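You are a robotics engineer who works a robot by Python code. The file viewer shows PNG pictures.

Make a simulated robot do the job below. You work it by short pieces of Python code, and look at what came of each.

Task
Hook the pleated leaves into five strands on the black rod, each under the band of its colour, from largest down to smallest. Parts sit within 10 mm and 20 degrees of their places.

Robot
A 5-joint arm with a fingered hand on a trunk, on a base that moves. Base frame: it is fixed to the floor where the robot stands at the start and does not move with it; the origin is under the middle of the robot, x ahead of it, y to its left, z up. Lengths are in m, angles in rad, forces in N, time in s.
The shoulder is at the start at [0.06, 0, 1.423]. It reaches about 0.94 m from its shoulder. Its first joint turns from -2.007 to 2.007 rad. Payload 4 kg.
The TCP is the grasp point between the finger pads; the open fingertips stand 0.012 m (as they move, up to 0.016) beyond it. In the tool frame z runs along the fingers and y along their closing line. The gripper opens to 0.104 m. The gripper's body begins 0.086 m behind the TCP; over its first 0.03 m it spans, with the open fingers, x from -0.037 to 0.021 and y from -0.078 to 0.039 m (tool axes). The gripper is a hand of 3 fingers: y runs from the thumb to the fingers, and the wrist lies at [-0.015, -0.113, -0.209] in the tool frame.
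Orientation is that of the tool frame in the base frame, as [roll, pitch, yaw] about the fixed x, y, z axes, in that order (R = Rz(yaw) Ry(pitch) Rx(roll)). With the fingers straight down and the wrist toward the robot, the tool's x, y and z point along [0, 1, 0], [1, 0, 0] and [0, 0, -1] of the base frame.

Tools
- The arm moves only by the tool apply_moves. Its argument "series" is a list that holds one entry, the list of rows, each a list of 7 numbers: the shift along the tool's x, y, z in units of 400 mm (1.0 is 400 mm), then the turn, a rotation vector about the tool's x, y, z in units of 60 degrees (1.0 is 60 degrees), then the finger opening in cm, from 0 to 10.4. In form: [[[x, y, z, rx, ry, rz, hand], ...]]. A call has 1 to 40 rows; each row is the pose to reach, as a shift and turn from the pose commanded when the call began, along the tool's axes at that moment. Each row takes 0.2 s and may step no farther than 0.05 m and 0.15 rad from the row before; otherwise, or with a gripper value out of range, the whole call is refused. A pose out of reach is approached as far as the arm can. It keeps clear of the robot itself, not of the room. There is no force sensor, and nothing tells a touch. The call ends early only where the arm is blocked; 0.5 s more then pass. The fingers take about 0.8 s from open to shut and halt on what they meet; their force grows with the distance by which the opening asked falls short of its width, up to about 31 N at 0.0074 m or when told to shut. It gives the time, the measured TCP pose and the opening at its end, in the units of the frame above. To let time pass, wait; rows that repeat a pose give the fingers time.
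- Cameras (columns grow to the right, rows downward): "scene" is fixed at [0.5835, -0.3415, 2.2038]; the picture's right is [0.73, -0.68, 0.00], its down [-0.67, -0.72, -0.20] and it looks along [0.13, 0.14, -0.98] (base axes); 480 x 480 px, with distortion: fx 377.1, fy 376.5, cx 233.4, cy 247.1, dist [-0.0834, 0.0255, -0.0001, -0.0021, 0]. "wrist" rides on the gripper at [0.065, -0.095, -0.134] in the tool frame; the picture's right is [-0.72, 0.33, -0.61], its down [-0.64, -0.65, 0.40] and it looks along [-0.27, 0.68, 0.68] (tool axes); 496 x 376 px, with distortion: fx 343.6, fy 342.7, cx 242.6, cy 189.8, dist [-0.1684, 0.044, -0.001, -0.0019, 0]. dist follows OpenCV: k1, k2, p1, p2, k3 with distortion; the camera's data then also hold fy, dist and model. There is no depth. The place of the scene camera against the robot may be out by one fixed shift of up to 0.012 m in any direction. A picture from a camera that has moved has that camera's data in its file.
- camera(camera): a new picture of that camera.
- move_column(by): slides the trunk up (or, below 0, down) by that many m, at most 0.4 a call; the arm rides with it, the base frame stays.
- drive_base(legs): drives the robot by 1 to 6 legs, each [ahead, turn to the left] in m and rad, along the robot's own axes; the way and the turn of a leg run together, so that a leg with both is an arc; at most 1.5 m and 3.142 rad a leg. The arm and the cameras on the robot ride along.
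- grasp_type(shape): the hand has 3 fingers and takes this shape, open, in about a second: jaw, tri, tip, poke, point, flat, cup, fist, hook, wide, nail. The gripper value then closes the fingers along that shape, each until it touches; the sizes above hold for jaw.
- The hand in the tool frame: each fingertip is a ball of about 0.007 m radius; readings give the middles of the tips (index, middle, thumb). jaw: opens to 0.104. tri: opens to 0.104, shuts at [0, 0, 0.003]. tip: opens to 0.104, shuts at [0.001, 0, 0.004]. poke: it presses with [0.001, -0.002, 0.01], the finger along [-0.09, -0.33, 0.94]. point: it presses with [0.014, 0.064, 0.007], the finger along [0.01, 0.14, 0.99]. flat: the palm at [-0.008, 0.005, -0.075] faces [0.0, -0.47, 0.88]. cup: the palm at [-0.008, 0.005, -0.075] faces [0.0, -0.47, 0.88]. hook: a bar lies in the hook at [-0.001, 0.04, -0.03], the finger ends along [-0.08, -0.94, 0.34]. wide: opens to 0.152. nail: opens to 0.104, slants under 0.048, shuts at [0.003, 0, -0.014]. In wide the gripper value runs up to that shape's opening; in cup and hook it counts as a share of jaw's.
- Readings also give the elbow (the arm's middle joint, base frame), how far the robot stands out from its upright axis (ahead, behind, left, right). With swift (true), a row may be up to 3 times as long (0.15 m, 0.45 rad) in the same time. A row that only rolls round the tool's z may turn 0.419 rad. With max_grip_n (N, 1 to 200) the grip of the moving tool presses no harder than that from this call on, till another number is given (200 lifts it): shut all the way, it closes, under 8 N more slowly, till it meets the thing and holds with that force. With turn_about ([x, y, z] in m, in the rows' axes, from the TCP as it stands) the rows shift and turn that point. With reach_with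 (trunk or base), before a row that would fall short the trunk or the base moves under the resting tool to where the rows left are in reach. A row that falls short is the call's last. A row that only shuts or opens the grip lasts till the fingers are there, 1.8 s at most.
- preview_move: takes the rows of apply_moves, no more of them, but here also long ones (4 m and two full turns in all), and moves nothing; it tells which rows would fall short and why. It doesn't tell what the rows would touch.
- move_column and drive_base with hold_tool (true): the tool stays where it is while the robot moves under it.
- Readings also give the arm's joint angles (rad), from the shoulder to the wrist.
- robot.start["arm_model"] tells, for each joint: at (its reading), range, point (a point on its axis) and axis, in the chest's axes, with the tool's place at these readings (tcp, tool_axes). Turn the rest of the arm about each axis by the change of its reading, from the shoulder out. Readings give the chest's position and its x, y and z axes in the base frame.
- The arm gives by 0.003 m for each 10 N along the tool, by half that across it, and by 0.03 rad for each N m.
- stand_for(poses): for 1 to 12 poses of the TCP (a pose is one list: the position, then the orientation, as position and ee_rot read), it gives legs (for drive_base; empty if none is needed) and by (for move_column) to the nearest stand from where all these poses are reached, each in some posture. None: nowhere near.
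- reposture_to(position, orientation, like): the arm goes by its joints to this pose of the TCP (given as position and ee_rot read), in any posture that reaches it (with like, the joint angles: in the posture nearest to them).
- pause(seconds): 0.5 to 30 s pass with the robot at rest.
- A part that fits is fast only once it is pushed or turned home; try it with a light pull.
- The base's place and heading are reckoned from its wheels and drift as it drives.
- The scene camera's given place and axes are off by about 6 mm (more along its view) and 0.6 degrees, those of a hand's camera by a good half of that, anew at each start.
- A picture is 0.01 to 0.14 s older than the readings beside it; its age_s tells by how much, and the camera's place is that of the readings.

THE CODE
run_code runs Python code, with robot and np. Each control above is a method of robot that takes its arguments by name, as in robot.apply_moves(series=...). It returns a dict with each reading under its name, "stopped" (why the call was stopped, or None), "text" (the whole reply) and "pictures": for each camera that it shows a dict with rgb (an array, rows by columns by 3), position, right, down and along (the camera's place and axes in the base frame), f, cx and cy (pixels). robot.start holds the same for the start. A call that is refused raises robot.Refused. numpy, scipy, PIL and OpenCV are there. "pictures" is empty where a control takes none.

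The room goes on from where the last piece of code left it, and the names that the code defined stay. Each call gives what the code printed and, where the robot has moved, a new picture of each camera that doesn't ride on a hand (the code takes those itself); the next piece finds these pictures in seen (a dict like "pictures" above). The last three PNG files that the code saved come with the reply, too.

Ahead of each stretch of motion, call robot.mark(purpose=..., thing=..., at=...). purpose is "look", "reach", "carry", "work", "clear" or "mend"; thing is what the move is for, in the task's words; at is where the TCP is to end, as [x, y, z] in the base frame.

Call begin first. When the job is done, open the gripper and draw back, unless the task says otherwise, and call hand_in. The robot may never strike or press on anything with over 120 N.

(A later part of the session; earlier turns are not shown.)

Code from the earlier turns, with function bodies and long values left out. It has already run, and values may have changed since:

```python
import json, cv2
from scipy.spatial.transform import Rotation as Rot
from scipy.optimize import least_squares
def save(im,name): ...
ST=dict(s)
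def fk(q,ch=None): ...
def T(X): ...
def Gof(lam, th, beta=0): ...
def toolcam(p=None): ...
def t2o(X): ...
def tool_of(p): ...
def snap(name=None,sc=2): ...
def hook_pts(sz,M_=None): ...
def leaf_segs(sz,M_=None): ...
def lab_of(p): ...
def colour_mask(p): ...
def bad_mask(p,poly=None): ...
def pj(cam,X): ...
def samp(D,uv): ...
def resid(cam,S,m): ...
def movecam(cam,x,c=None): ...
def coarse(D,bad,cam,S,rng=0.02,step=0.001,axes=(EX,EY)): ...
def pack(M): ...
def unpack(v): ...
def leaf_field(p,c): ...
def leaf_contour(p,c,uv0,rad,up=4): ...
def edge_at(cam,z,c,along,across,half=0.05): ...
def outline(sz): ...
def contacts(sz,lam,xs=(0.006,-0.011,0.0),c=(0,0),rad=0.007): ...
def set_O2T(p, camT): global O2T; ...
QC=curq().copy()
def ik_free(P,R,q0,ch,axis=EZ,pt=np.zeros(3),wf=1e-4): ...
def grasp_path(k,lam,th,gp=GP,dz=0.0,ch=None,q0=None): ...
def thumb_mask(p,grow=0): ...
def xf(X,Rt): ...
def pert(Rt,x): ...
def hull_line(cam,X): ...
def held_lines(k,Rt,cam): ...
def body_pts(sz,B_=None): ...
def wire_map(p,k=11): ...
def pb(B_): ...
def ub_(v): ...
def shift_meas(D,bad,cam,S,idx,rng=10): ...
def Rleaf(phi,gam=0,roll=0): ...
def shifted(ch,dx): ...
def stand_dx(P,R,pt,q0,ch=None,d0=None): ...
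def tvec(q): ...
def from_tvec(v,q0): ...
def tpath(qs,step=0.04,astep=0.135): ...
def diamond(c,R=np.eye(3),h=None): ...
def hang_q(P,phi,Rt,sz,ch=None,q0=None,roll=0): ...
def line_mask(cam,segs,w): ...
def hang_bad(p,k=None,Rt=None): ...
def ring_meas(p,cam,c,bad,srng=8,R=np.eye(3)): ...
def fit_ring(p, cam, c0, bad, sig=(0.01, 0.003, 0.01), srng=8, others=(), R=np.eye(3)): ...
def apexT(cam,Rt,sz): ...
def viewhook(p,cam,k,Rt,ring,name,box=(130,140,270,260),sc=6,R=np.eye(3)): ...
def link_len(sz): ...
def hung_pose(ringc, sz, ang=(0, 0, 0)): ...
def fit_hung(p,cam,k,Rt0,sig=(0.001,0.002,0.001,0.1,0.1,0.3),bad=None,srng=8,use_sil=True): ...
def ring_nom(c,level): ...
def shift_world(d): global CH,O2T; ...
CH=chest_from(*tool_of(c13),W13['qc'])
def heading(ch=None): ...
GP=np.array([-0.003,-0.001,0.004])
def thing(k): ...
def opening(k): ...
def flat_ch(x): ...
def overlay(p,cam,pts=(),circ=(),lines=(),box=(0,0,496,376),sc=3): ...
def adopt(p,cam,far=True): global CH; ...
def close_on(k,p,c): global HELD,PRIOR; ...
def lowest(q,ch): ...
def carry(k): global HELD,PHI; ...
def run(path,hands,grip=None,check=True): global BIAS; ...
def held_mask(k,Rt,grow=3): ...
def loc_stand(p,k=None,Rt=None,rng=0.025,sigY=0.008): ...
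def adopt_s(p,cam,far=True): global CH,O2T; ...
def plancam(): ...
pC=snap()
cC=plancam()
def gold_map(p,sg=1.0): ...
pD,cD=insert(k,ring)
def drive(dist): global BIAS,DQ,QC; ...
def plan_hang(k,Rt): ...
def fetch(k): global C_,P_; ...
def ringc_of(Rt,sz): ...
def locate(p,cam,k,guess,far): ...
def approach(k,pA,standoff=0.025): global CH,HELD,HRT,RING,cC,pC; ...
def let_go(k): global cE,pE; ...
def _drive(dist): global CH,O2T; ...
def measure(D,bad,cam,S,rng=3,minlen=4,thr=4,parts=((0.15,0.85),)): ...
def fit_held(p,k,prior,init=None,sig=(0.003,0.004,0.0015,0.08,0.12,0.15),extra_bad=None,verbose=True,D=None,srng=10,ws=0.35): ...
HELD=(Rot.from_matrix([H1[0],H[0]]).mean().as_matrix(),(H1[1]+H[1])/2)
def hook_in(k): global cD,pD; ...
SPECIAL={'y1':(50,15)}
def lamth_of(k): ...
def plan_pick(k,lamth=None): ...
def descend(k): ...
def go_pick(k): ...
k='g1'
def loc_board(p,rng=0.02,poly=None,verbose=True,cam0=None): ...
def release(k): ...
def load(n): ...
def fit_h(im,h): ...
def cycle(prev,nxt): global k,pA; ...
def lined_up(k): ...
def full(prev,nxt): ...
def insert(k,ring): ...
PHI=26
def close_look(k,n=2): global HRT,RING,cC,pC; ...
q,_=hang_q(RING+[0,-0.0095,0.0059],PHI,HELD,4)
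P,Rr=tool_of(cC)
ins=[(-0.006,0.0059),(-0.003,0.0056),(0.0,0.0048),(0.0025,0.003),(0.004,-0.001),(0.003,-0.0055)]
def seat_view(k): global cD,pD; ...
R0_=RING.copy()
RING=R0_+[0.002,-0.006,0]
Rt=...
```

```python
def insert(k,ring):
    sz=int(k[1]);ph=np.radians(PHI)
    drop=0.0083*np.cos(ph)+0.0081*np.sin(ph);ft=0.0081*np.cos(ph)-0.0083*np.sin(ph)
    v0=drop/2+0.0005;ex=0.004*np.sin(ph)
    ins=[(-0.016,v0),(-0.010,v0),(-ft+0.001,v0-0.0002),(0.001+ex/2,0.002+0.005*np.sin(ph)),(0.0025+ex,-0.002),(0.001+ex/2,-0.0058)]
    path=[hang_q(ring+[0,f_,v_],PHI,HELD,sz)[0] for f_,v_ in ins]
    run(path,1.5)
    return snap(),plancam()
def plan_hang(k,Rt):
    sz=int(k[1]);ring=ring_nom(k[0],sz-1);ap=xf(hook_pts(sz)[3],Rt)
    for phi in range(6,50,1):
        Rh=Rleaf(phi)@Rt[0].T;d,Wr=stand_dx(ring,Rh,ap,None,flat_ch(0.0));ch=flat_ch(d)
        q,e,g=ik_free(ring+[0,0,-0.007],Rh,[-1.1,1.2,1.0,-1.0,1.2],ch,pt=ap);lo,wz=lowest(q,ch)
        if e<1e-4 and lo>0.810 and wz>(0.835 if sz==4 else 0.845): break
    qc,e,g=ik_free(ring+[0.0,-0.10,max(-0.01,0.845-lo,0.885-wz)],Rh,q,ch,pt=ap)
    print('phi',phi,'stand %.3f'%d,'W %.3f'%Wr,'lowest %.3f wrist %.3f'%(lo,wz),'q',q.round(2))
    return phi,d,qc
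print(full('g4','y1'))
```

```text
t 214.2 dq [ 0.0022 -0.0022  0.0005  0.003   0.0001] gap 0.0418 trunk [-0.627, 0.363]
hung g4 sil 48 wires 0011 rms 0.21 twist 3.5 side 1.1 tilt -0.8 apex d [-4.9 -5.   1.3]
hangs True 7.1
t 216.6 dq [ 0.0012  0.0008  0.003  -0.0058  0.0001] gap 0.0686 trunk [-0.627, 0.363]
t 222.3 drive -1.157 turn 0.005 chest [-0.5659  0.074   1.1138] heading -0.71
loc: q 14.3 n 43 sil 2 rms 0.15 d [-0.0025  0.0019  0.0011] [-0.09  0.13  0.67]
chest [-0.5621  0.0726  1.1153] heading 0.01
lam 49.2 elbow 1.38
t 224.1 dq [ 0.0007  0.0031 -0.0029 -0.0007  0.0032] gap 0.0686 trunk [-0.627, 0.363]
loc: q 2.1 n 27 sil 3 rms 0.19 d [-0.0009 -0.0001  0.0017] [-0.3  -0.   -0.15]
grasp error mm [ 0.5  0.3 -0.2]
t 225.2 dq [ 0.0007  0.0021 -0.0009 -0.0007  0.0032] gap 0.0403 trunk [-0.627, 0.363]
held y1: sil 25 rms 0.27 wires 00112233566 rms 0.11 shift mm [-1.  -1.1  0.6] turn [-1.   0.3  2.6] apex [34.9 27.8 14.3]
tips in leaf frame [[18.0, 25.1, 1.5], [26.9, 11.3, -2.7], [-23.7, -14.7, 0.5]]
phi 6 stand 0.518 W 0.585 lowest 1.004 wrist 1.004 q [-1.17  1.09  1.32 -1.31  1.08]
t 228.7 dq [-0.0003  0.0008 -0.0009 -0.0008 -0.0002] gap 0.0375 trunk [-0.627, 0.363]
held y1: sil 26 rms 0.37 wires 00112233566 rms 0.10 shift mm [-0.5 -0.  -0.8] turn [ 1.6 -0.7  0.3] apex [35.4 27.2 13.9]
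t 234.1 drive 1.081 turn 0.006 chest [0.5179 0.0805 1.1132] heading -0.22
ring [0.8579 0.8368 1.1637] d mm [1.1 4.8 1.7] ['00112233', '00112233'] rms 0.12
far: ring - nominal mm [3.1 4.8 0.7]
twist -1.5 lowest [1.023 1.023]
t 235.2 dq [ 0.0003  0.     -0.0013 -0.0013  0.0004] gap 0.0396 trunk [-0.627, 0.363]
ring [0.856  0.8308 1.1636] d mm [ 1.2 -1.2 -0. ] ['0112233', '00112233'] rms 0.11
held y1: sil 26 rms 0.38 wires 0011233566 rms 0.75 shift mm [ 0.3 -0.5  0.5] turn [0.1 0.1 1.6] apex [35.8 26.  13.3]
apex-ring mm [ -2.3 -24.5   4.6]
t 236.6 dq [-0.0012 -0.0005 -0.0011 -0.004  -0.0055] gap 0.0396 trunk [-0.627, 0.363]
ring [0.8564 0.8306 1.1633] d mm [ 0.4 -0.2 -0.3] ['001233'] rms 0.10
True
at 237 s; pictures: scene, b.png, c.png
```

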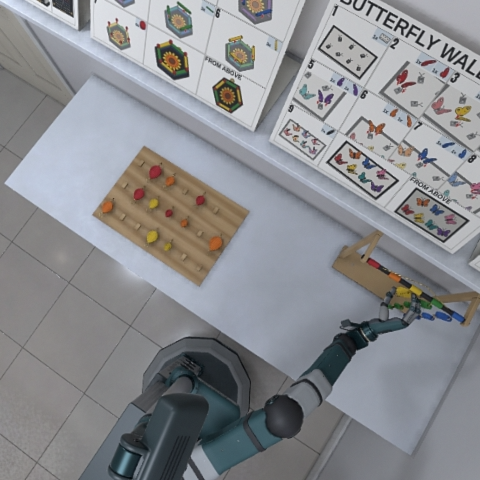

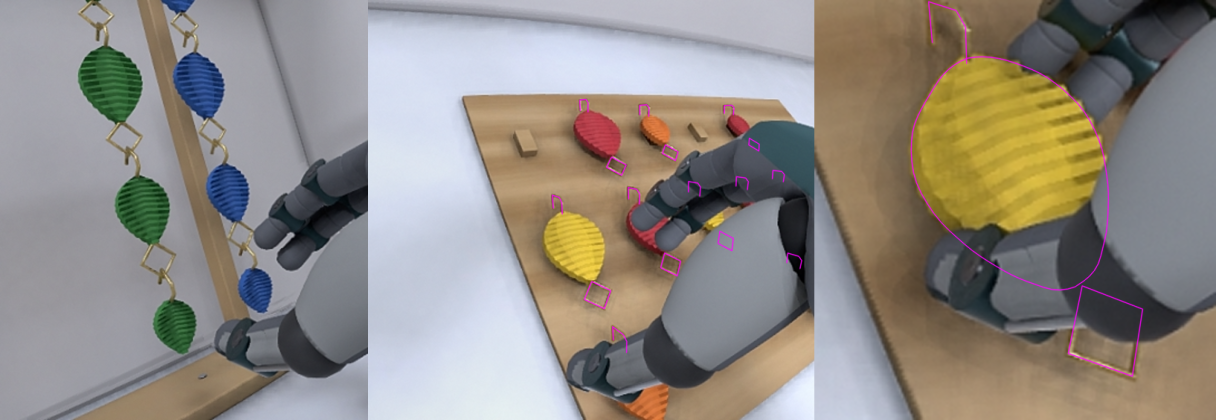

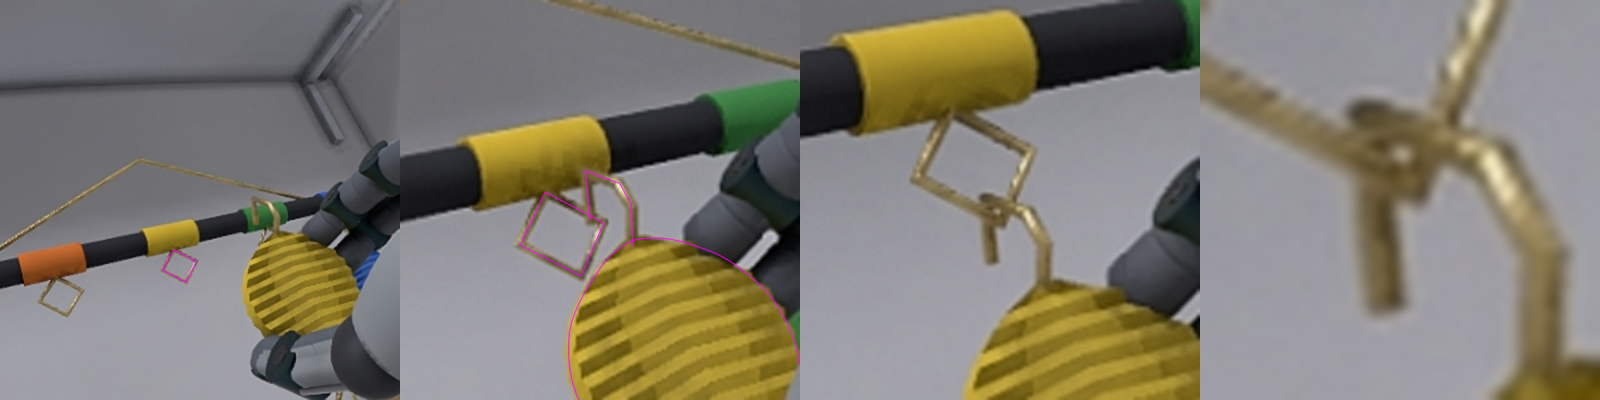

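```python
_fit_held=fit_held
def held_rms(p,k,Rt,extra_bad=None):
    bad=hang_bad(p)|held_mask(k,Rt,2)
    if extra_bad is not None: bad|=extra_bad
    S=xf(leaf_segs(int(k[1])),Rt);m=measure(gold_map(p),bad,toolcam(),S,3,thr=2.5,parts=((0.1,0.5),(0.5,0.9)))
    return np.median(np.abs(resid(toolcam(),S,m))) if len(m)>=3 else 9
def fit_held(p,k,prior,**kw):
    H=_fit_held(p,k,prior,**kw)
    if kw.get('extra_bad') is not None:
        a,b=held_rms(p,k,prior,kw['extra_bad']),held_rms(p,k,H,kw['extra_bad'])
        if a<b: print('  kept the earlier in-hand pose (%.2f < %.2f)'%(a,b));return prior
    return H
print(full('y1','y2'))
```

```text
t 238.9 dq [-0.0002 -0.0043  0.0055  0.0011 -0.0014] gap 0.0602 trunk [-0.627, 0.363]
hung y1 sil 34 wires 00115667 rms 0.15 twist 1.3 side -1.7 tilt 2.7 apex d [ 0.4  2.2 -0.2]
hangs True 2.3
t 242.5 dq [ 0.0004 -0.0002 -0.0002  0.001  -0.0005] gap 0.0615 trunk [-0.627, 0.363]
t 247.2 drive -0.916 turn 0.000 chest [-0.3963  0.087   1.1132] heading -0.89
loc: q 22.6 n 62 sil 4 rms 0.18 d [-0.0062 -0.0096 -0.0006] [-0.17 -0.16  0.85]
chest [-0.396   0.0726  1.1124] heading 0.05
lam 54.6 elbow 1.67
t 249.4 dq [-0.0015 -0.0004 -0.0003 -0.001   0.0012] gap 0.0615 trunk [-0.627, 0.363]
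loc: q 2.1 n 51 sil 6 rms 0.34 d [-0.0012  0.0006 -0.0013] [-0.13 -0.26 -0.11]
grasp error mm [-0.1  0.   0.4]
t 250.7 dq [-0.0015 -0.0004 -0.0003 -0.001   0.0012] gap 0.0343 trunk [-0.627, 0.363]
held y2: sil 24 rms 0.49 wires 0011223366 rms 0.17 shift mm [-0.  -1.3 -0.1] turn [-0.6  0.4  0.2] apex [31.9 24.3 12.6]
tips in leaf frame [[14.7, 21.8, 3.0], [24.2, 9.4, -0.5], [-22.3, -10.7, 1.3]]
phi 6 stand 0.471 W 0.595 lowest 0.926 wrist 0.925 q [-1.11  1.29  1.15 -1.28  1.1 ]
t 254.2 dq [-0.0019 -0.0051  0.0042  0.0038 -0.0007] gap 0.0328 trunk [-0.627, 0.363]
held y2: sil 25 rms 0.52 wires 0011223366 rms 0.17 shift mm [-0.3 -0.5 -0.3] turn [ 0.3  1.1 -0.8] apex [31.3 24.3 12.6]
t 258.8 drive 0.869 turn 0.000 chest [0.4613 0.0772 1.1124] heading -0.02
hung y1 sil 48 wires 001144556677 rms 0.17 twist 2.6 side -2.5 tilt 1.0 apex d [1.4 5.1 3.8]
ring [0.853  0.8329 1.067 ] d mm [-1.3 -2.8 -0.7] ['00112233'] rms 0.17
far: ring - nominal mm [-1.8  0.9  0.2]
twist -0.6 lowest [0.938 0.938]
t 259.8 dq [-0.0017 -0.0012  0.002  -0.0056  0.0003] gap 0.0336 trunk [-0.627, 0.363]
hung y1 sil 48 wires 001144556677 rms 0.24 twist 2.0 side -2.2 tilt 1.9 apex d [-2.1  3.5 -0.2]
ring [0.8557 0.8317 1.0668] d mm [-0.5 -0.9 -0.1] ['00112233'] rms 0.22
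held y2: sil 25 rms 0.48 wires 0011223366 rms 0.17 shift mm [ 0.6 -0.4  0. ] turn [-0.7 -0.6  2. ] apex [31.4 23.2 13.1]
apex-ring mm [ -1.9 -24.1   4.7]
t 261.2 dq [-0.0001  0.0028 -0.0065 -0.0004 -0.0017] gap 0.0336 trunk [-0.627, 0.363]
ring [0.8554 0.8321 1.0667] d mm [-0.3  0.5 -0.1] ['0012233'] rms 0.22
True
at 261 s; pictures: scene, b.png, c.png
```

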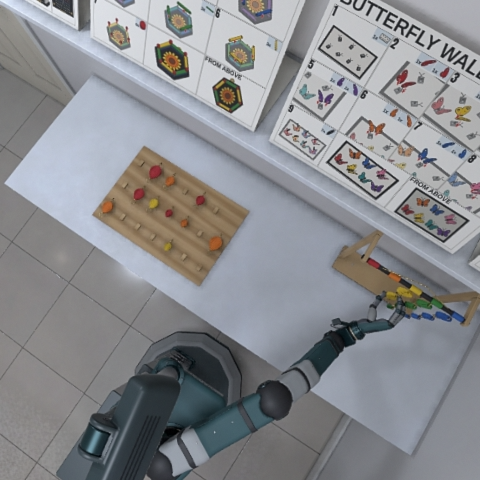

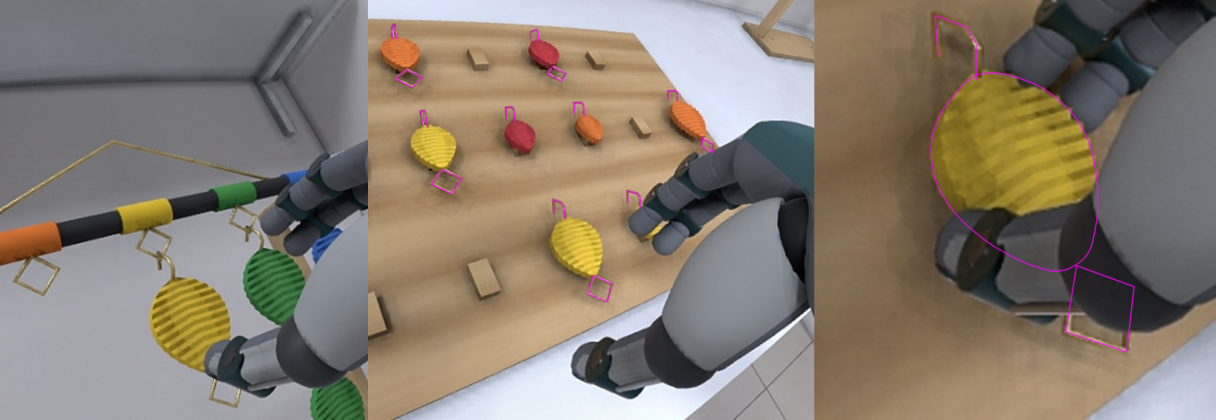

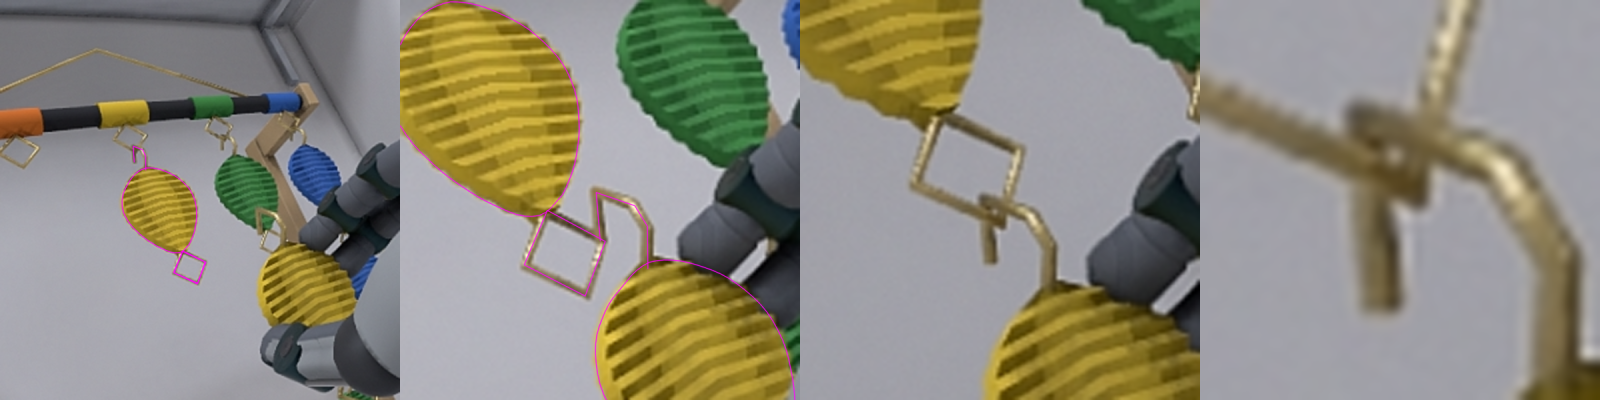

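```python
print(full('y2','y3'))
```

```text
t 263.7 dq [-0.0007 -0.0024 -0.     -0.0007 -0.0015] gap 0.054 trunk [-0.627, 0.363]
hung y2 sil 34 wires 001156677 rms 0.21 twist 1.1 side 0.8 tilt 5.4 apex d [-0.2  4.6  0.5]
hangs True 4.6
t 266.6 dq [-0.0007  0.0001 -0.002   0.0015 -0.0005] gap 0.0546 trunk [-0.627, 0.363]
t 272.0 drive -1.026 turn 0.000 chest [-0.574   0.0696  1.1147] heading -0.19
loc: q 17.2 n 60 sil 4 rms 0.15 d [-0.0014  0.0054  0.0013] [-0.33  0.08  0.39]
chest [-0.5707  0.0711  1.1177] heading 0.22
lam 55.2 elbow 0.78
t 273.7 dq [ 0.0008 -0.0029  0.0002 -0.001   0.0011] gap 0.0545 trunk [-0.626, 0.364]
loc: q 2.4 n 49 sil 5 rms 0.21 d [-0.0009 -0.0017  0.001 ] [-0.11  0.06 -0.11]
grasp error mm [0.1 0.4 0.6]
t 274.8 dq [ 0.0008 -0.0029  0.0022 -0.002   0.0011] gap 0.026 trunk [-0.626, 0.364]
held y3: sil 26 rms 0.38 wires 00112233 rms 0.31 shift mm [-0.3 -0.6 -0.2] turn [0.1 0.9 0.1] apex [29.1 21.4 12.1]
tips in leaf frame [[11.7, 19.2, 3.1], [19.8, 5.4, -0.4], [-19.8, -9.0, 3.1]]
phi 7 stand 0.464 W 0.595 lowest 0.848 wrist 0.848 q [-1.11  1.51  0.95 -1.28  1.1 ]
t 278.3 dq [-0.0004 -0.0022  0.0027  0.0037 -0.0014] gap 0.0257 trunk [-0.626, 0.364]
held y3: sil 26 rms 0.63 wires 00112233 rms 0.14 shift mm [ 0.7  0.1 -0.3] turn [-0.9  0.1  0.4] apex [28.8 21.7 12.9]
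t 283.7 drive 1.036 turn 0.000 chest [0.4569 0.0666 1.1129] heading -0.75
hung y2 sil 48 wires 001144556677 rms 0.31 twist 1.3 side -1.3 tilt 1.5 apex d [-2.3 -3.9 -0.6]
ring [0.8614 0.8219 0.9811] d mm [-2. -4. -0.] ['00112233'] rms 0.22
far: ring - nominal mm [  6.6 -10.1   1.4]
twist -1.1 lowest [0.858 0.858]
t 285.4 dq [ 0.0009  0.0009 -0.0038  0.0014  0.0017] gap 0.0257 trunk [-0.627, 0.363]
hung y2 sil 48 wires 001144556677 rms 0.24 twist 0.7 side -0.8 tilt 3.1 apex d [-0.5  5.9  0.1]
ring [0.854  0.8311 0.9809] d mm [-1.5 -2.4 -0.5] ['00112233'] rms 0.31
held y3: sil 26 rms 0.55 wires 00112233 rms 0.20 shift mm [-0.  -0.2 -0.1] turn [0.5 0.1 0.1] apex [28.8 21.6 12.6]
apex-ring mm [  0.7 -24.4   5.2]
t 287.1 dq [ 0.0002  0.0048 -0.009  -0.      0.0019] gap 0.0257 trunk [-0.627, 0.363]
ring [0.8533 0.8314 0.9812] d mm [-0.7  0.2  0.4] ['0012233'] rms 0.31
True
at 287 s; pictures: scene, b.png, c.png
```

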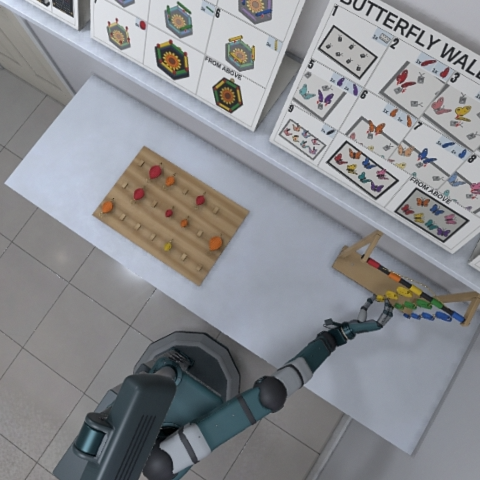

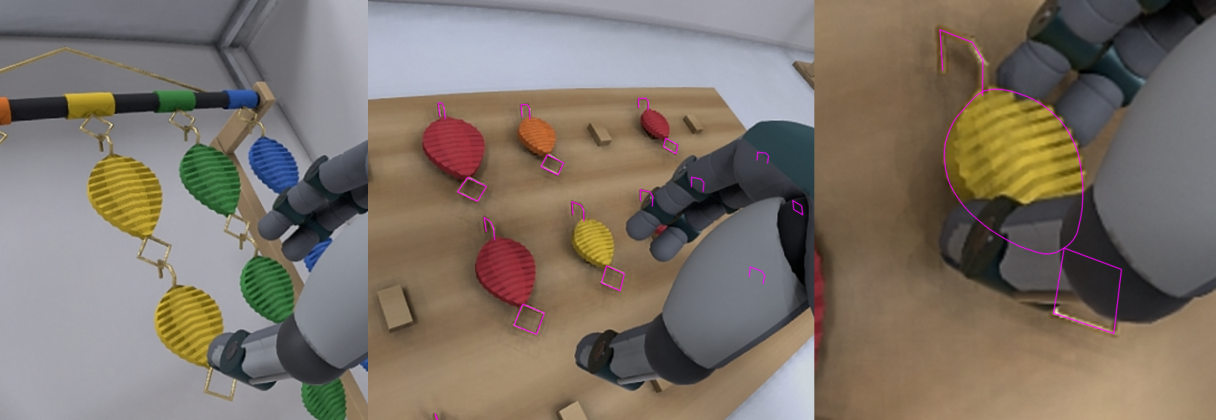

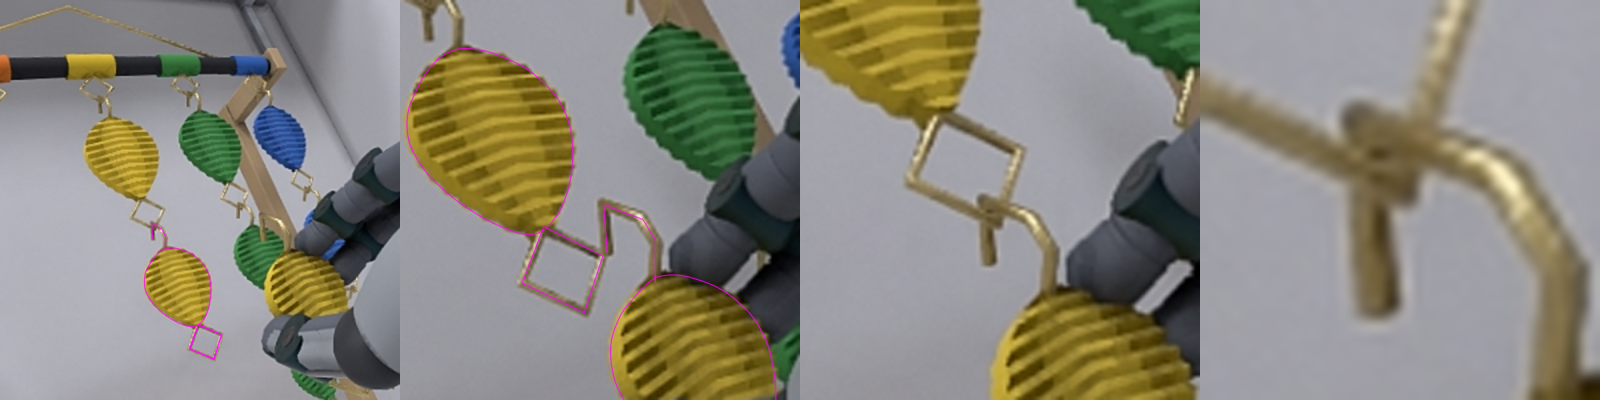

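```python
SPECIAL['y4']=(60,7)
x,qp,qg=plan_pick('y4');print(x,qg);G=Gof(60,7);plan_hang('y4',(G.T,GP))
print(cycle('y3','y4'))
```

```text
-0.5289228398618381 [-0.6841  1.2845  0.864   0.3375  0.2013]
phi 17 stand 0.437 W 0.587 lowest 0.811 wrist 0.836 q [-1.07  1.52  0.97 -1.05  1.05]
t 289.5 dq [ 0.002  -0.002   0.0012  0.0005 -0.    ] gap 0.047 trunk [-0.627, 0.363]
hung y3 sil 44 wires 001144556677 rms 0.31 twist 0.3 side 2.4 tilt 3.9 apex d [-1.7  6.3  0. ]
hangs True 6.5
t 292.6 dq [ 0.0021  0.0017 -0.0022  0.0005 -0.0003] gap 0.0489 trunk [-0.627, 0.363]
t 297.7 drive -0.980 turn 0.016 chest [-0.5215  0.0766  1.1127] heading 0.20
loc: q 30.6 n 39 sil 3 rms 0.13 d [-0.0071 -0.0083 -0.0004] [-0.06 -0.03  0.89]
chest [-0.5192  0.0615  1.1128] heading 1.13
lam 58.6 elbow 0.84
t 299.8 dq [-0.0004 -0.0026  0.0035 -0.0045  0.0056] gap 0.0489 trunk [-0.626, 0.364]
loc: q 2.4 n 34 sil 4 rms 0.22 d [0.0003 0.0005 0.0003] [-0.07 -0.27  0.12]
grasp error mm [ 0.6  0.2 -0. ]
t 300.9 dq [-0.0004 -0.0066  0.0105 -0.0085  0.0056] gap 0.0213 trunk [-0.626, 0.364]
held y4: sil 24 rms 0.58 wires 00112233 rms 0.46 shift mm [ 0.7  0.1 -0.3] turn [-2.2  0.2 -1.3] apex [27.4 18.8  9.7]
tips in leaf frame [[10.3, 17.6, 2.5], [20.3, 3.6, -0.7], [-15.3, -6.7, 0.8]]
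phi 20 stand 0.449 W 0.580 lowest 0.811 wrist 0.836 q [-1.09  1.48  1.03 -1.09  1.  ]
t 304.0 dq [-0.0014 -0.0042  0.007  -0.0023 -0.0047] gap 0.021 trunk [-0.626, 0.364]
held y4: sil 24 rms 0.91 wires 00112233 rms 0.27 shift mm [ 0.1 -0.9  0.4] turn [8.2 0.  5.5] apex [28.9 15.3  4. ]
t 308.9 drive 0.970 turn -0.014 chest [0.4494 0.0879 1.1137] heading 1.23
hung y3 sil 48 wires 001144556677 rms 0.28 twist 1.9 side 0.9 tilt 1.2 apex d [ 4.9  8.9 -0.6]
ring [0.8457 0.8359 0.903 ] d mm [-2.  -3.6  0.9] ['00112233'] rms 0.15
far: ring - nominal mm [-9.1  3.9  1.4]
twist 1.5 lowest [0.845 0.889]
t 310.5 dq [ 0.0018  0.0003 -0.005   0.002  -0.0028] gap 0.0211 trunk [-0.627, 0.363]
hung y3 sil 48 wires 001144556677 rms 0.38 twist 1.7 side 0.9 tilt 1.1 apex d [ 3.   2.8 -2. ]
ring [0.8555 0.8316 0.9017] d mm [-1.3 -1.8  0.7] ['00112233'] rms 0.22
held y4: sil 24 rms 0.85 wires 00112233 rms 0.20 shift mm [ 0.1 -0.2 -0.4] turn [ 0.1 -1.  -1.1] apex [28.4 16.   4.3]
  kept the earlier in-hand pose (0.10 < 0.19)
apex-ring mm [ -0.7 -24.6   6.3]
True
at 311 s; pictures: scene, b.png, a.png
```

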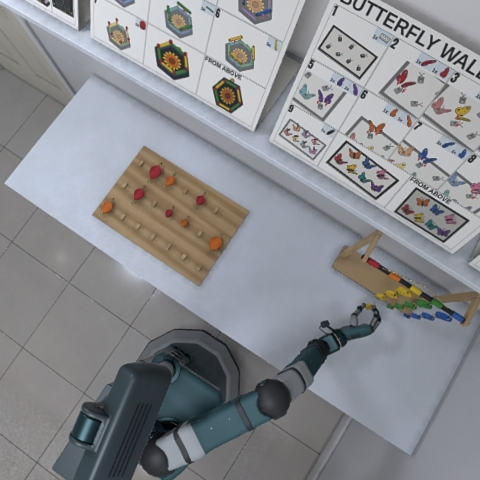

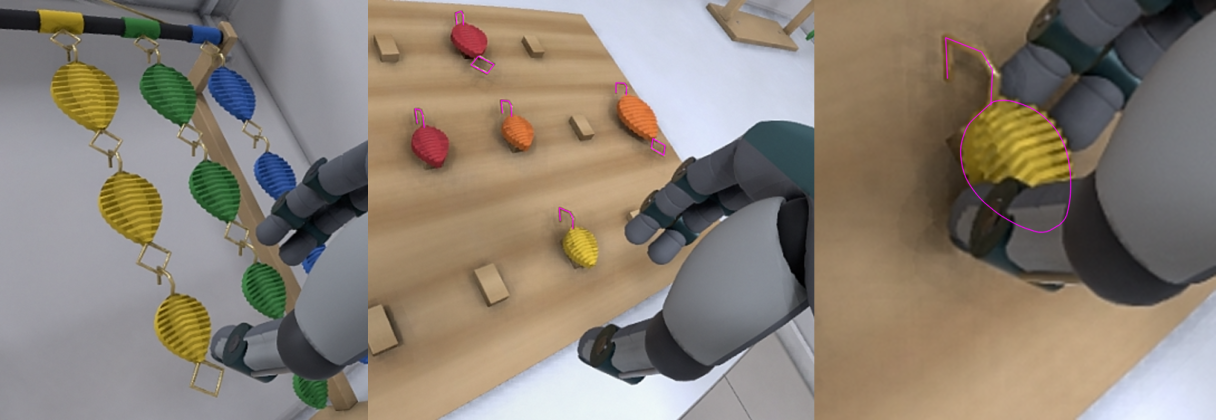

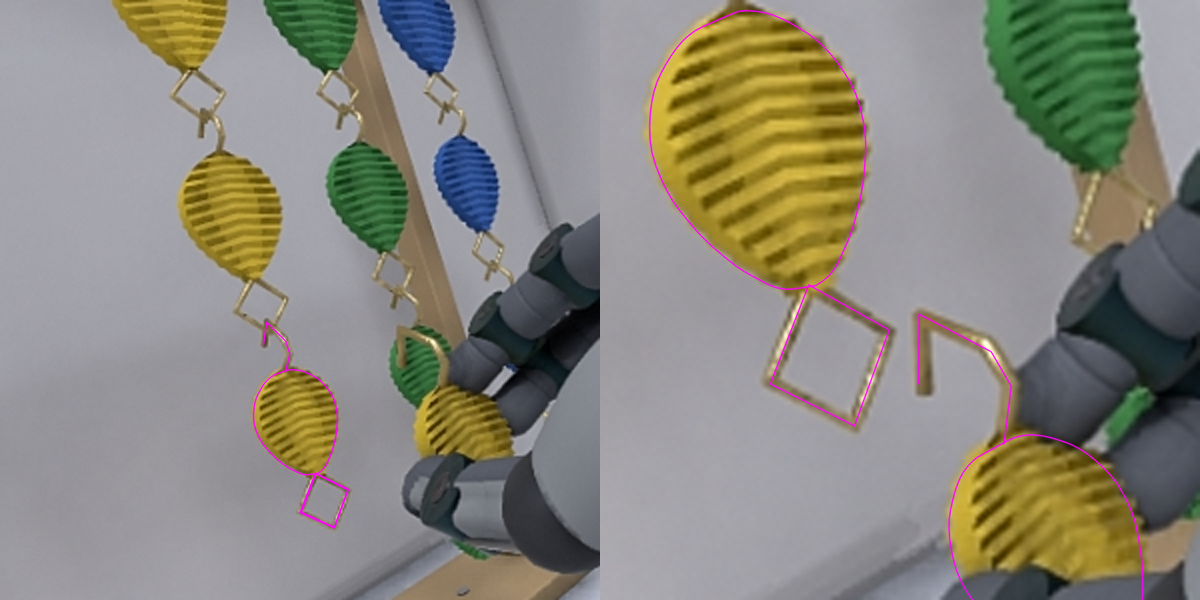

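```python
def tip_end(p,Rt,sz):
    cam=toolcam();h=xf(hook_pts(sz),Rt);a,b=pj(cam,h[3]),pj(cam,h[4]);d=(b-a)/np.linalg.norm(b-a);n=np.array([-d[1],d[0]])
    t=np.arange(-7,7.01,0.25);D=gold_map(p,0.7);pr=np.max([samp(D,b+t[:,None]*d+o*n) for o in (-1,0,1)],0);lv=pr[:12].mean()
    i=np.where(pr<0.5*lv)[0];i=i[i>8]
    return None if lv<3 or len(i)==0 else (b+t[i[0]]*d,d)
def fit_small(p,k,extra_bad=None,init=None):
    sz=int(k[1]);cam=toolcam()
    H=_fit_held(p,k,PRIOR,init=init,srng=4 if init else 10,sig=(0.003,0.003,0.0003,0.008,0.008,0.15),extra_bad=extra_bad,ws=0.25)
    bad=hang_bad(p)|held_mask(k,H,2)
    if extra_bad is not None: bad|=extra_bad
    for it in range(2):
        S=xf(leaf_segs(sz),H);m=measure(gold_map(p,0.7),bad,cam,S[:4],3,thr=2.5,parts=((0.1,0.5),(0.5,0.9)));m=m[m[:,0]>=2];te=tip_end(p,H,sz)
        def f(x):
            H2=(H[0],H[1]+x[0]*cam['right']+x[1]*cam['down']);r=resid(cam,xf(leaf_segs(sz),H2),m)
            return np.r_[r,[] if te is None else np.clip((pj(cam,xf(hook_pts(sz)[4],H2))-te[0])@te[1],-2.5,2.5),x/0.003]
        o=least_squares(f,np.zeros(2),x_scale=1e-3);H=(H[0],H[1]+o.x[0]*cam['right']+o.x[1]*cam['down'])
    print('  small: residuals',o.fun[:-2].round(1),'apex',(xf(hook_pts(sz)[3],H)*1000).round(1),'nominal',(xf(hook_pts(sz)[3],PRIOR)*1000).round(1))
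    return H
_fit_held_chain=fit_held
def fit_held(p,k,prior,**kw):
    if k[1] in '34': return fit_small(p,k,kw.get('extra_bad'),None if prior is PRIOR else prior)
    return _fit_held_chain(p,k,prior,**kw)
H=fit_small(pC,k,line_mask(cC,diamond(RING),5))
print('tips',((np.array(ST['fingertips'])-H[1])@H[0]*1000).round(1).tolist(),'apex-ring',((apexT(cC,H,4)-RING)*1000).round(1))
r_=fit_ring(pC,cC,RING,hang_bad(pC,k,H)|held_mask(k,H),sig=(0.02,0.02,0.02),srng=3)
viewhook(pC,cC,k,H,RING,'a.png',box=(150,180,270,280),sc=7)
print('fit tool tilt vs plan: real phi',np.degrees(Rot.from_matrix(fk(QC,CH)[1]@H[0]).as_euler('ZYX')).round(1))
```

```text
held y4: sil 24 rms 1.03 wires 00112233 rms 0.29 shift mm [ 1.3 -0.7 -0.1] turn [ 0.1  0.2 -0.4] apex [27.  18.4  8. ]
  small: residuals [-0.4 -0.4 -0.2 -0.1 -0.8] apex [27.  18.3  8.1] nominal [28.4 17.4  8.1]
tips [[8.8, 17.4, 1.8], [18.3, 2.7, 0.6], [-16.9, -5.8, 0.8]] apex-ring [  2.5 -20.6   4.5]
ring [0.8561 0.8325 0.9015] d mm [ 0.6  0.9 -0.2] ['00112233'] rms 0.17
fit tool tilt vs plan: real phi [-0.3  4.1 64. ]
at 311 s; pictures: a.png
```

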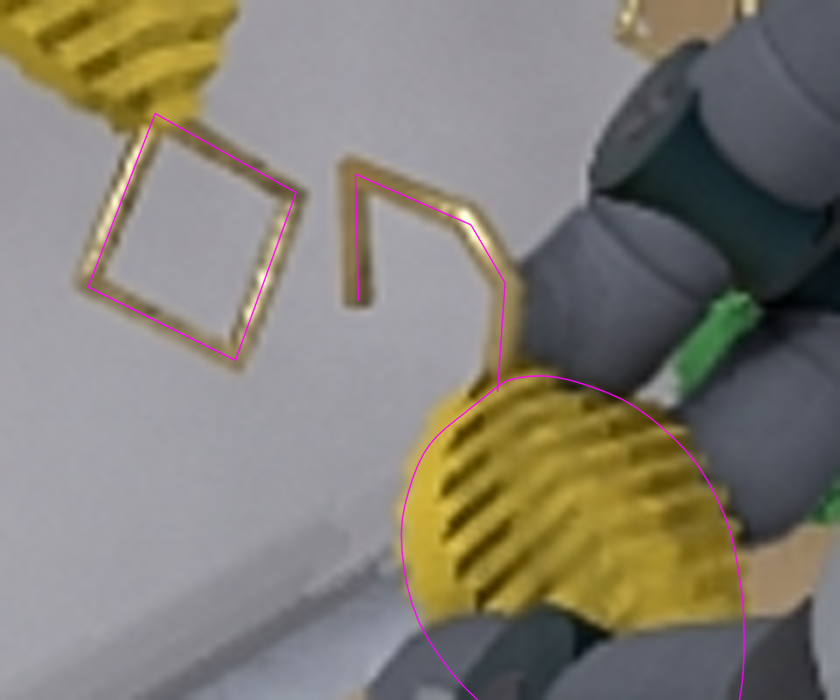

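```python
HELD=H;RING=RING+[0.0003,0.0004,0]
q,g=hang_q(RING+[0,-0.0145,0.0055],PHI,HELD,4);qe,_=hang_q(RING+[0,0.003,-0.006],PHI,HELD,4);print(PHI,g,np.round(lowest(qe,CH),3))
run(tpath([QC,q],step=0.01,astep=0.07),1.5)
close_look(k,1)
```

```text
20 0.2288991270661752 [0.818 0.847]
t 311.4 dq [ 0.0007  0.0043 -0.0079 -0.0016 -0.0027] gap 0.0202 trunk [-0.627, 0.363]
hung y3 sil 48 wires 00114456677 rms 0.36 twist 1.8 side 0.8 tilt 1.0 apex d [2.4 3.1 0.7]
ring [0.856  0.8323 0.9028] d mm [-1.3 -1.6  0.4] ['0012233'] rms 0.17
ring [0.8566 0.8332 0.9027] d mm [ 0.6  0.9 -0.1] ['0012233'] rms 0.19
moving by mm [0. 0. 0.] from before [0.2 0.3 1.1]
apex-ring mm [ -0.2 -14.8   4.4]
at 311 s; pictures: scene, a.png
```

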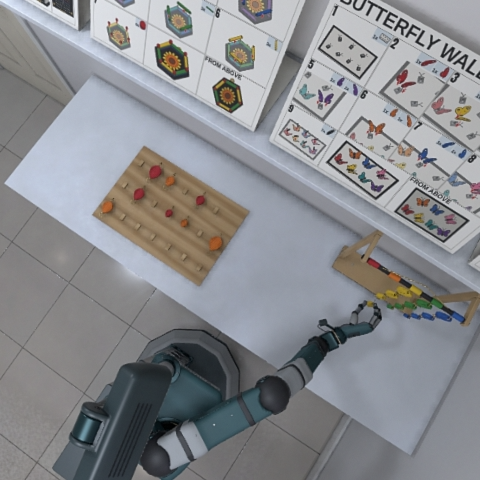

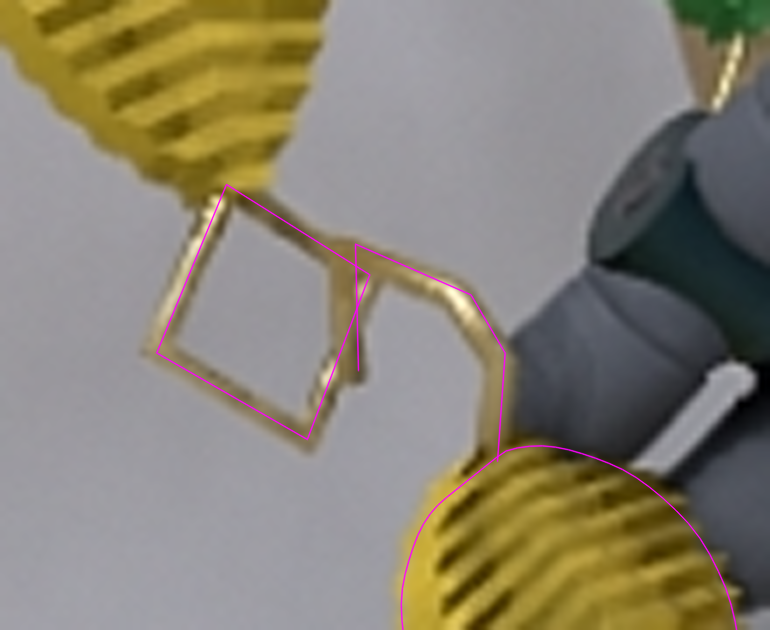

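```python
cam=toolcam();HELD=(HELD[0],HELD[1]+(-1.0*cam['right']+1.0*cam['down'])*0.165/343)
def insert(k,ring):
    sz=int(k[1]);ph=np.radians(PHI)
    drop=0.0083*np.cos(ph)+0.0081*np.sin(ph);ft=0.0081*np.cos(ph)-0.0083*np.sin(ph)
    v0=drop/2+0.0005;ex=0.004*np.sin(ph);now=(apexT(plancam(),HELD,sz)-ring)[1]
    ins=[(-0.016,v0),(-0.010,v0),(-ft+0.001,v0-0.0002),(0.001+ex/2,0.002+0.005*np.sin(ph)),(0.0025+ex,-0.002),(0.001+ex/2,-0.0058)]
    path=[hang_q(ring+[0,f_,v_],PHI,HELD,sz)[0] for f_,v_ in ins if f_>now+0.002]
    run(path,1.5)
    return snap(),plancam()
hook_in(k)
```

```text
t 312.7 dq [ 0.0022  0.0047 -0.0076 -0.0013 -0.0027] gap 0.0198 trunk [-0.627, 0.363]
ring [0.8557 0.8326 0.9029] d mm [-0.3  0.4  0.1] ['0012233'] rms 0.25
at 313 s; pictures: scene, a.png
```

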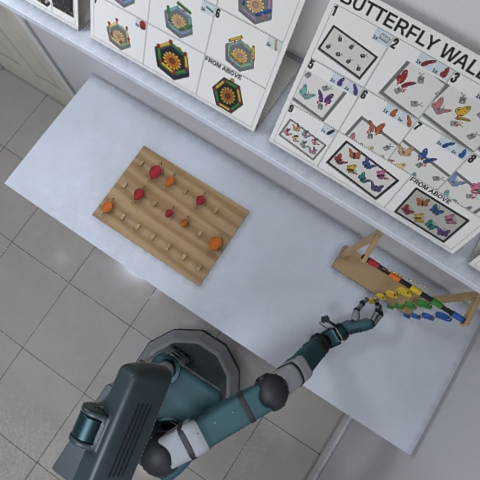

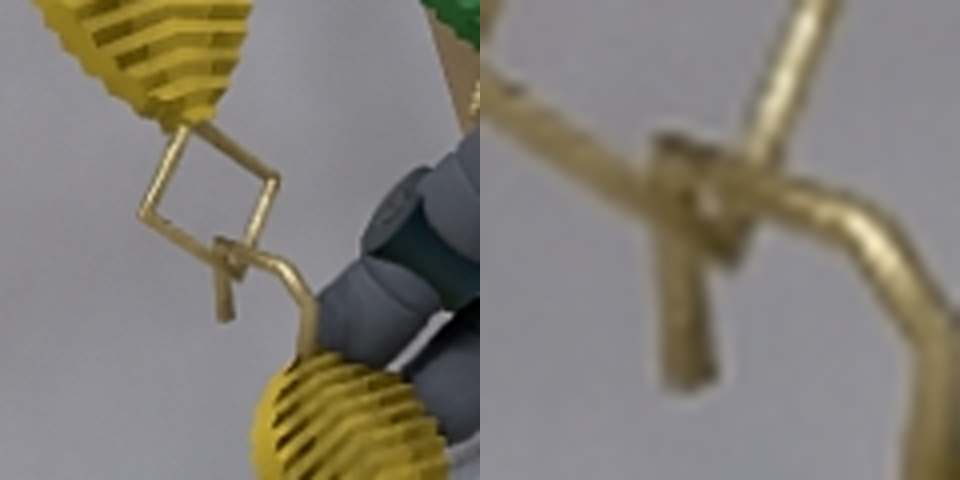

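```python
print(full('y4','o1'))
```

```text
t 315.2 dq [ 0.002   0.002  -0.0037 -0.0005 -0.0026] gap 0.0382 trunk [-0.627, 0.363]
hung y4 sil 48 wires 011 rms 0.22 twist 6.4 side -5.1 tilt -4.0 apex d [0.2 7.3 0.2]
hangs True 7.3
t 317.6 dq [ 0.0003 -0.0001 -0.002   0.0006  0.0025] gap 0.0713 trunk [-0.627, 0.363]
t 321.7 drive -0.734 turn -0.024 chest [-0.2853  0.0717  1.1119] heading -0.14
loc: q 39.0 n 28 sil 2 rms 0.21 d [-0.0089  0.0007 -0.0015] [ 0.19 -0.33  0.42]
chest [-0.2895  0.0686  1.1087] heading 0.33
lam 55.5 elbow 0.73
t 324.0 dq [ 0.0006 -0.0017  0.0042 -0.0021 -0.0034] gap 0.0713 trunk [-0.626, 0.364]
loc: q 2.7 n 8 sil 1 rms 0.13 d [ 0.0013  0.0013 -0.0009] [-0.02 -0.   -0.31]
grasp error mm [0.1 0.6 0.3]
t 325.3 dq [ 0.0006 -0.0007  0.0042 -0.0021 -0.0034] gap 0.0378 trunk [-0.626, 0.364]
held o1: sil 25 rms 0.29 wires 00112233566 rms 0.17 shift mm [-1.7 -0.8 -0.3] turn [ 0.2 -0.1  0.6] apex [37.4 24.5 13.2]
tips in leaf frame [[19.2, 23.7, 1.1], [26.8, 8.4, -1.2], [-24.2, -12.5, 2.5]]
phi 6 stand 0.407 W 0.591 lowest 1.022 wrist 1.022 q [-1.12  1.06  1.3  -1.18  1.12]
t 328.9 dq [ 0.0007 -0.0034  0.0051  0.0002 -0.0021] gap 0.0373 trunk [-0.626, 0.364]
held o1: sil 25 rms 0.30 wires 001122335667 rms 0.13 shift mm [ 0.3 -0.5 -0.6] turn [-0.3 -0.8  0.4] apex [36.9 24.1 13.9]
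t 332.6 drive 0.698 turn 0.000 chest [0.4113 0.0729 1.1139] heading 0.01
ring [0.7863 0.831  1.1645] d mm [ 0.1 -1.  -0.5] ['00112233', '00112233'] rms 0.12
far: ring - nominal mm [ 0.1 -1.   1.5]
twist -0.8 lowest [1.035 1.035]
t 333.7 dq [ 0.0009  0.0013  0.0014 -0.0055 -0.0025] gap 0.0373 trunk [-0.627, 0.363]
ring [0.7883 0.8316 1.164 ] d mm [ 2.1 -0.4 -0.4] ['0112233', '00112233'] rms 0.27
held o1: sil 25 rms 0.28 wires 001122335667 rms 0.07 shift mm [ 0.1 -0.  -0.1] turn [ 0. -0. -0.] apex [36.8 24.2 14. ]
  kept the earlier in-hand pose (0.02 < 0.03)
apex-ring mm [ -2.1 -24.6   5.4]
t 335.1 dq [-0.0004  0.0013  0.0002 -0.0033 -0.0045] gap 0.0373 trunk [-0.627, 0.363]
ring [0.7887 0.8314 1.1639] d mm [ 0.4 -0.1 -0.1] ['0011233'] rms 0.11
True
at 335 s; pictures: scene, b.png, c.png
```

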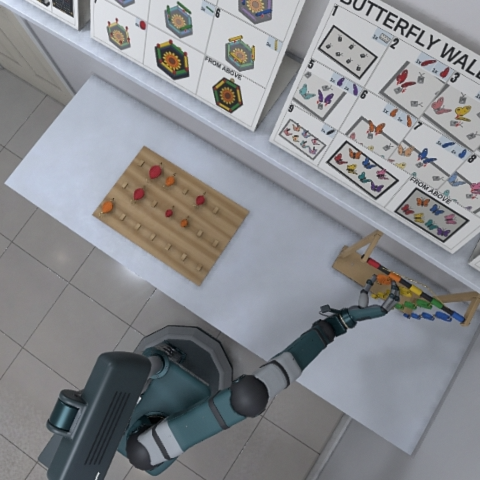

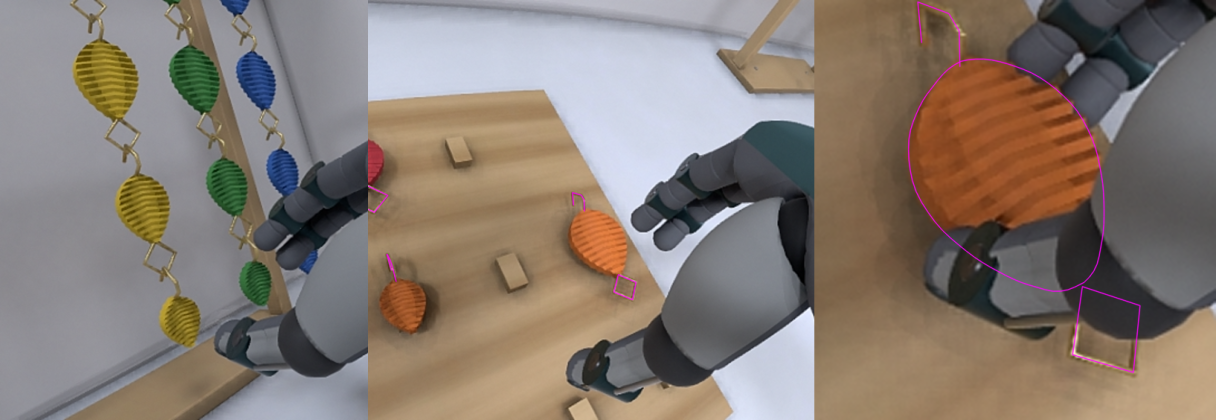

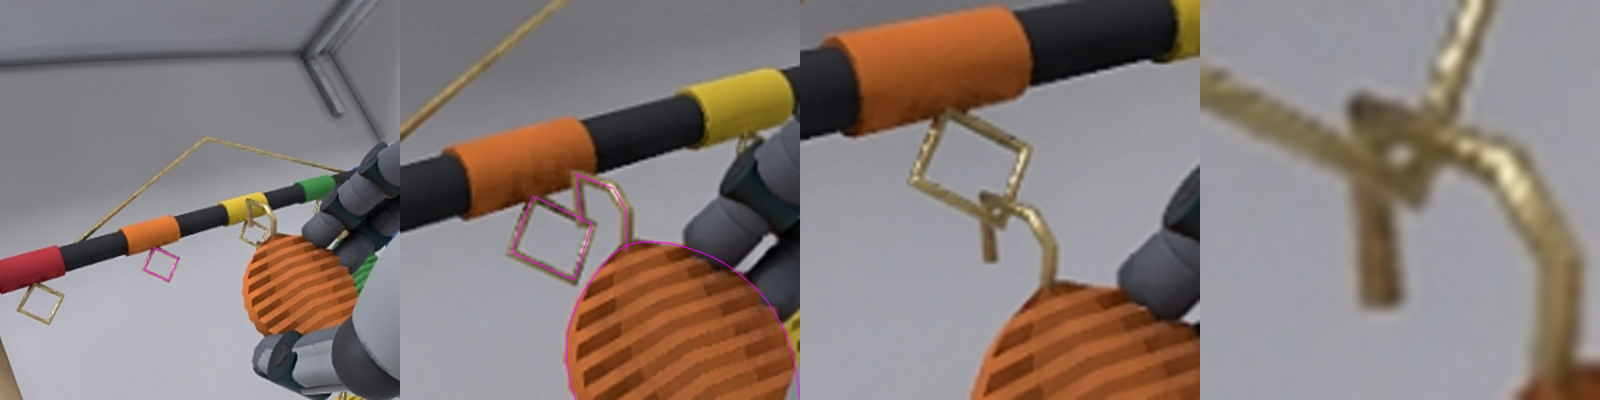

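```python
print(full('o1','o2'))
```

```text
t 337.6 dq [ 0.0007 -0.0014  0.0049 -0.0023 -0.0005] gap 0.0621 trunk [-0.627, 0.363]
hung o1 sil 33 wires 001166 rms 0.09 twist 1.8 side -0.9 tilt 2.7 apex d [0.9 1.7 0.4]
hangs True 2.0
t 340.9 dq [ 0.0004  0.0022 -0.0031 -0.0005 -0.0045] gap 0.0627 trunk [-0.627, 0.363]
t 346.1 drive -1.028 turn 0.000 chest [-0.6142  0.0705  1.113 ] heading 0.46
loc: q 17.9 n 36 sil 2 rms 0.15 d [-0.0017 -0.0036  0.0002] [-0.06  0.09  0.49]
chest [-0.6117  0.0644  1.1138] heading 1.03
lam 54.0 elbow 1.65
t 348.2 dq [-0.0009 -0.0013  0.0055 -0.004  -0.0035] gap 0.0627 trunk [-0.627, 0.363]
loc: q 1.7 n 48 sil 5 rms 0.20 d [-0.0007  0.0014  0.0006] [-0.11 -0.08 -0.2 ]
grasp error mm [-0.7 -0.7  0.7]
t 349.5 dq [-0.0009 -0.0013  0.0055 -0.002  -0.0035] gap 0.0339 trunk [-0.627, 0.363]
held o2: sil 25 rms 0.29 wires 00112233 rms 0.19 shift mm [-0.3 -1.1  0.1] turn [-0.1  1.7  3.2] apex [33.7 23.6 12.5]
tips in leaf frame [[15.7, 20.6, 3.2], [23.8, 6.6, -0.6], [-23.3, -10.9, 1.5]]
phi 6 stand 0.364 W 0.609 lowest 0.930 wrist 0.929 q [-1.07  1.32  1.06 -1.21  1.14]
t 353.0 dq [-0.002  -0.0016  0.0039  0.0001  0.003 ] gap 0.0328 trunk [-0.627, 0.363]
held o2: sil 25 rms 0.37 wires 00112233 rms 0.11 shift mm [-0.3 -0.3  0.1] turn [-0.2 -0.8  0.9] apex [33.9 22.6 12.6]
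t 358.0 drive 0.978 turn -0.016 chest [0.3556 0.074  1.1137] heading -0.29
hung o1 sil 48 wires 001144556677 rms 0.14 twist 3.4 side -1.8 tilt 1.2 apex d [-3.9 -2.3 -0.4]
ring [0.7867 0.8269 1.0683] d mm [-0.5 -1.1 -0.2] ['00112233'] rms 0.12
far: ring - nominal mm [ 0.5 -5.1  1.5]
twist -1.7 lowest [0.943 0.943]
t 359.8 dq [ 0.0029  0.0003 -0.0028  0.0014 -0.0023] gap 0.0327 trunk [-0.627, 0.363]
hung o1 sil 48 wires 001144556677 rms 0.27 twist 3.1 side -1.8 tilt 1.1 apex d [-4.   1.5 -0.8]
ring [0.785  0.8317 1.0677] d mm [-0.1 -0.3  0.2] ['00112233'] rms 0.17
held o2: sil 25 rms 0.35 wires 001122336 rms 0.14 shift mm [-0.5 -0.4  0.1] turn [-0.4 -2.4  0.5] apex [34.  21.6 12.9]
apex-ring mm [  0.3 -24.4   5.2]
t 361.3 dq [ 0.0012 -0.0013 -0.0001  0.0008 -0.0033] gap 0.0326 trunk [-0.627, 0.363]
ring [0.7853 0.8322 1.0682] d mm [0.4 0.5 0.5] ['001233'] rms 0.18
True
at 361 s; pictures: scene, b.png, c.png
```

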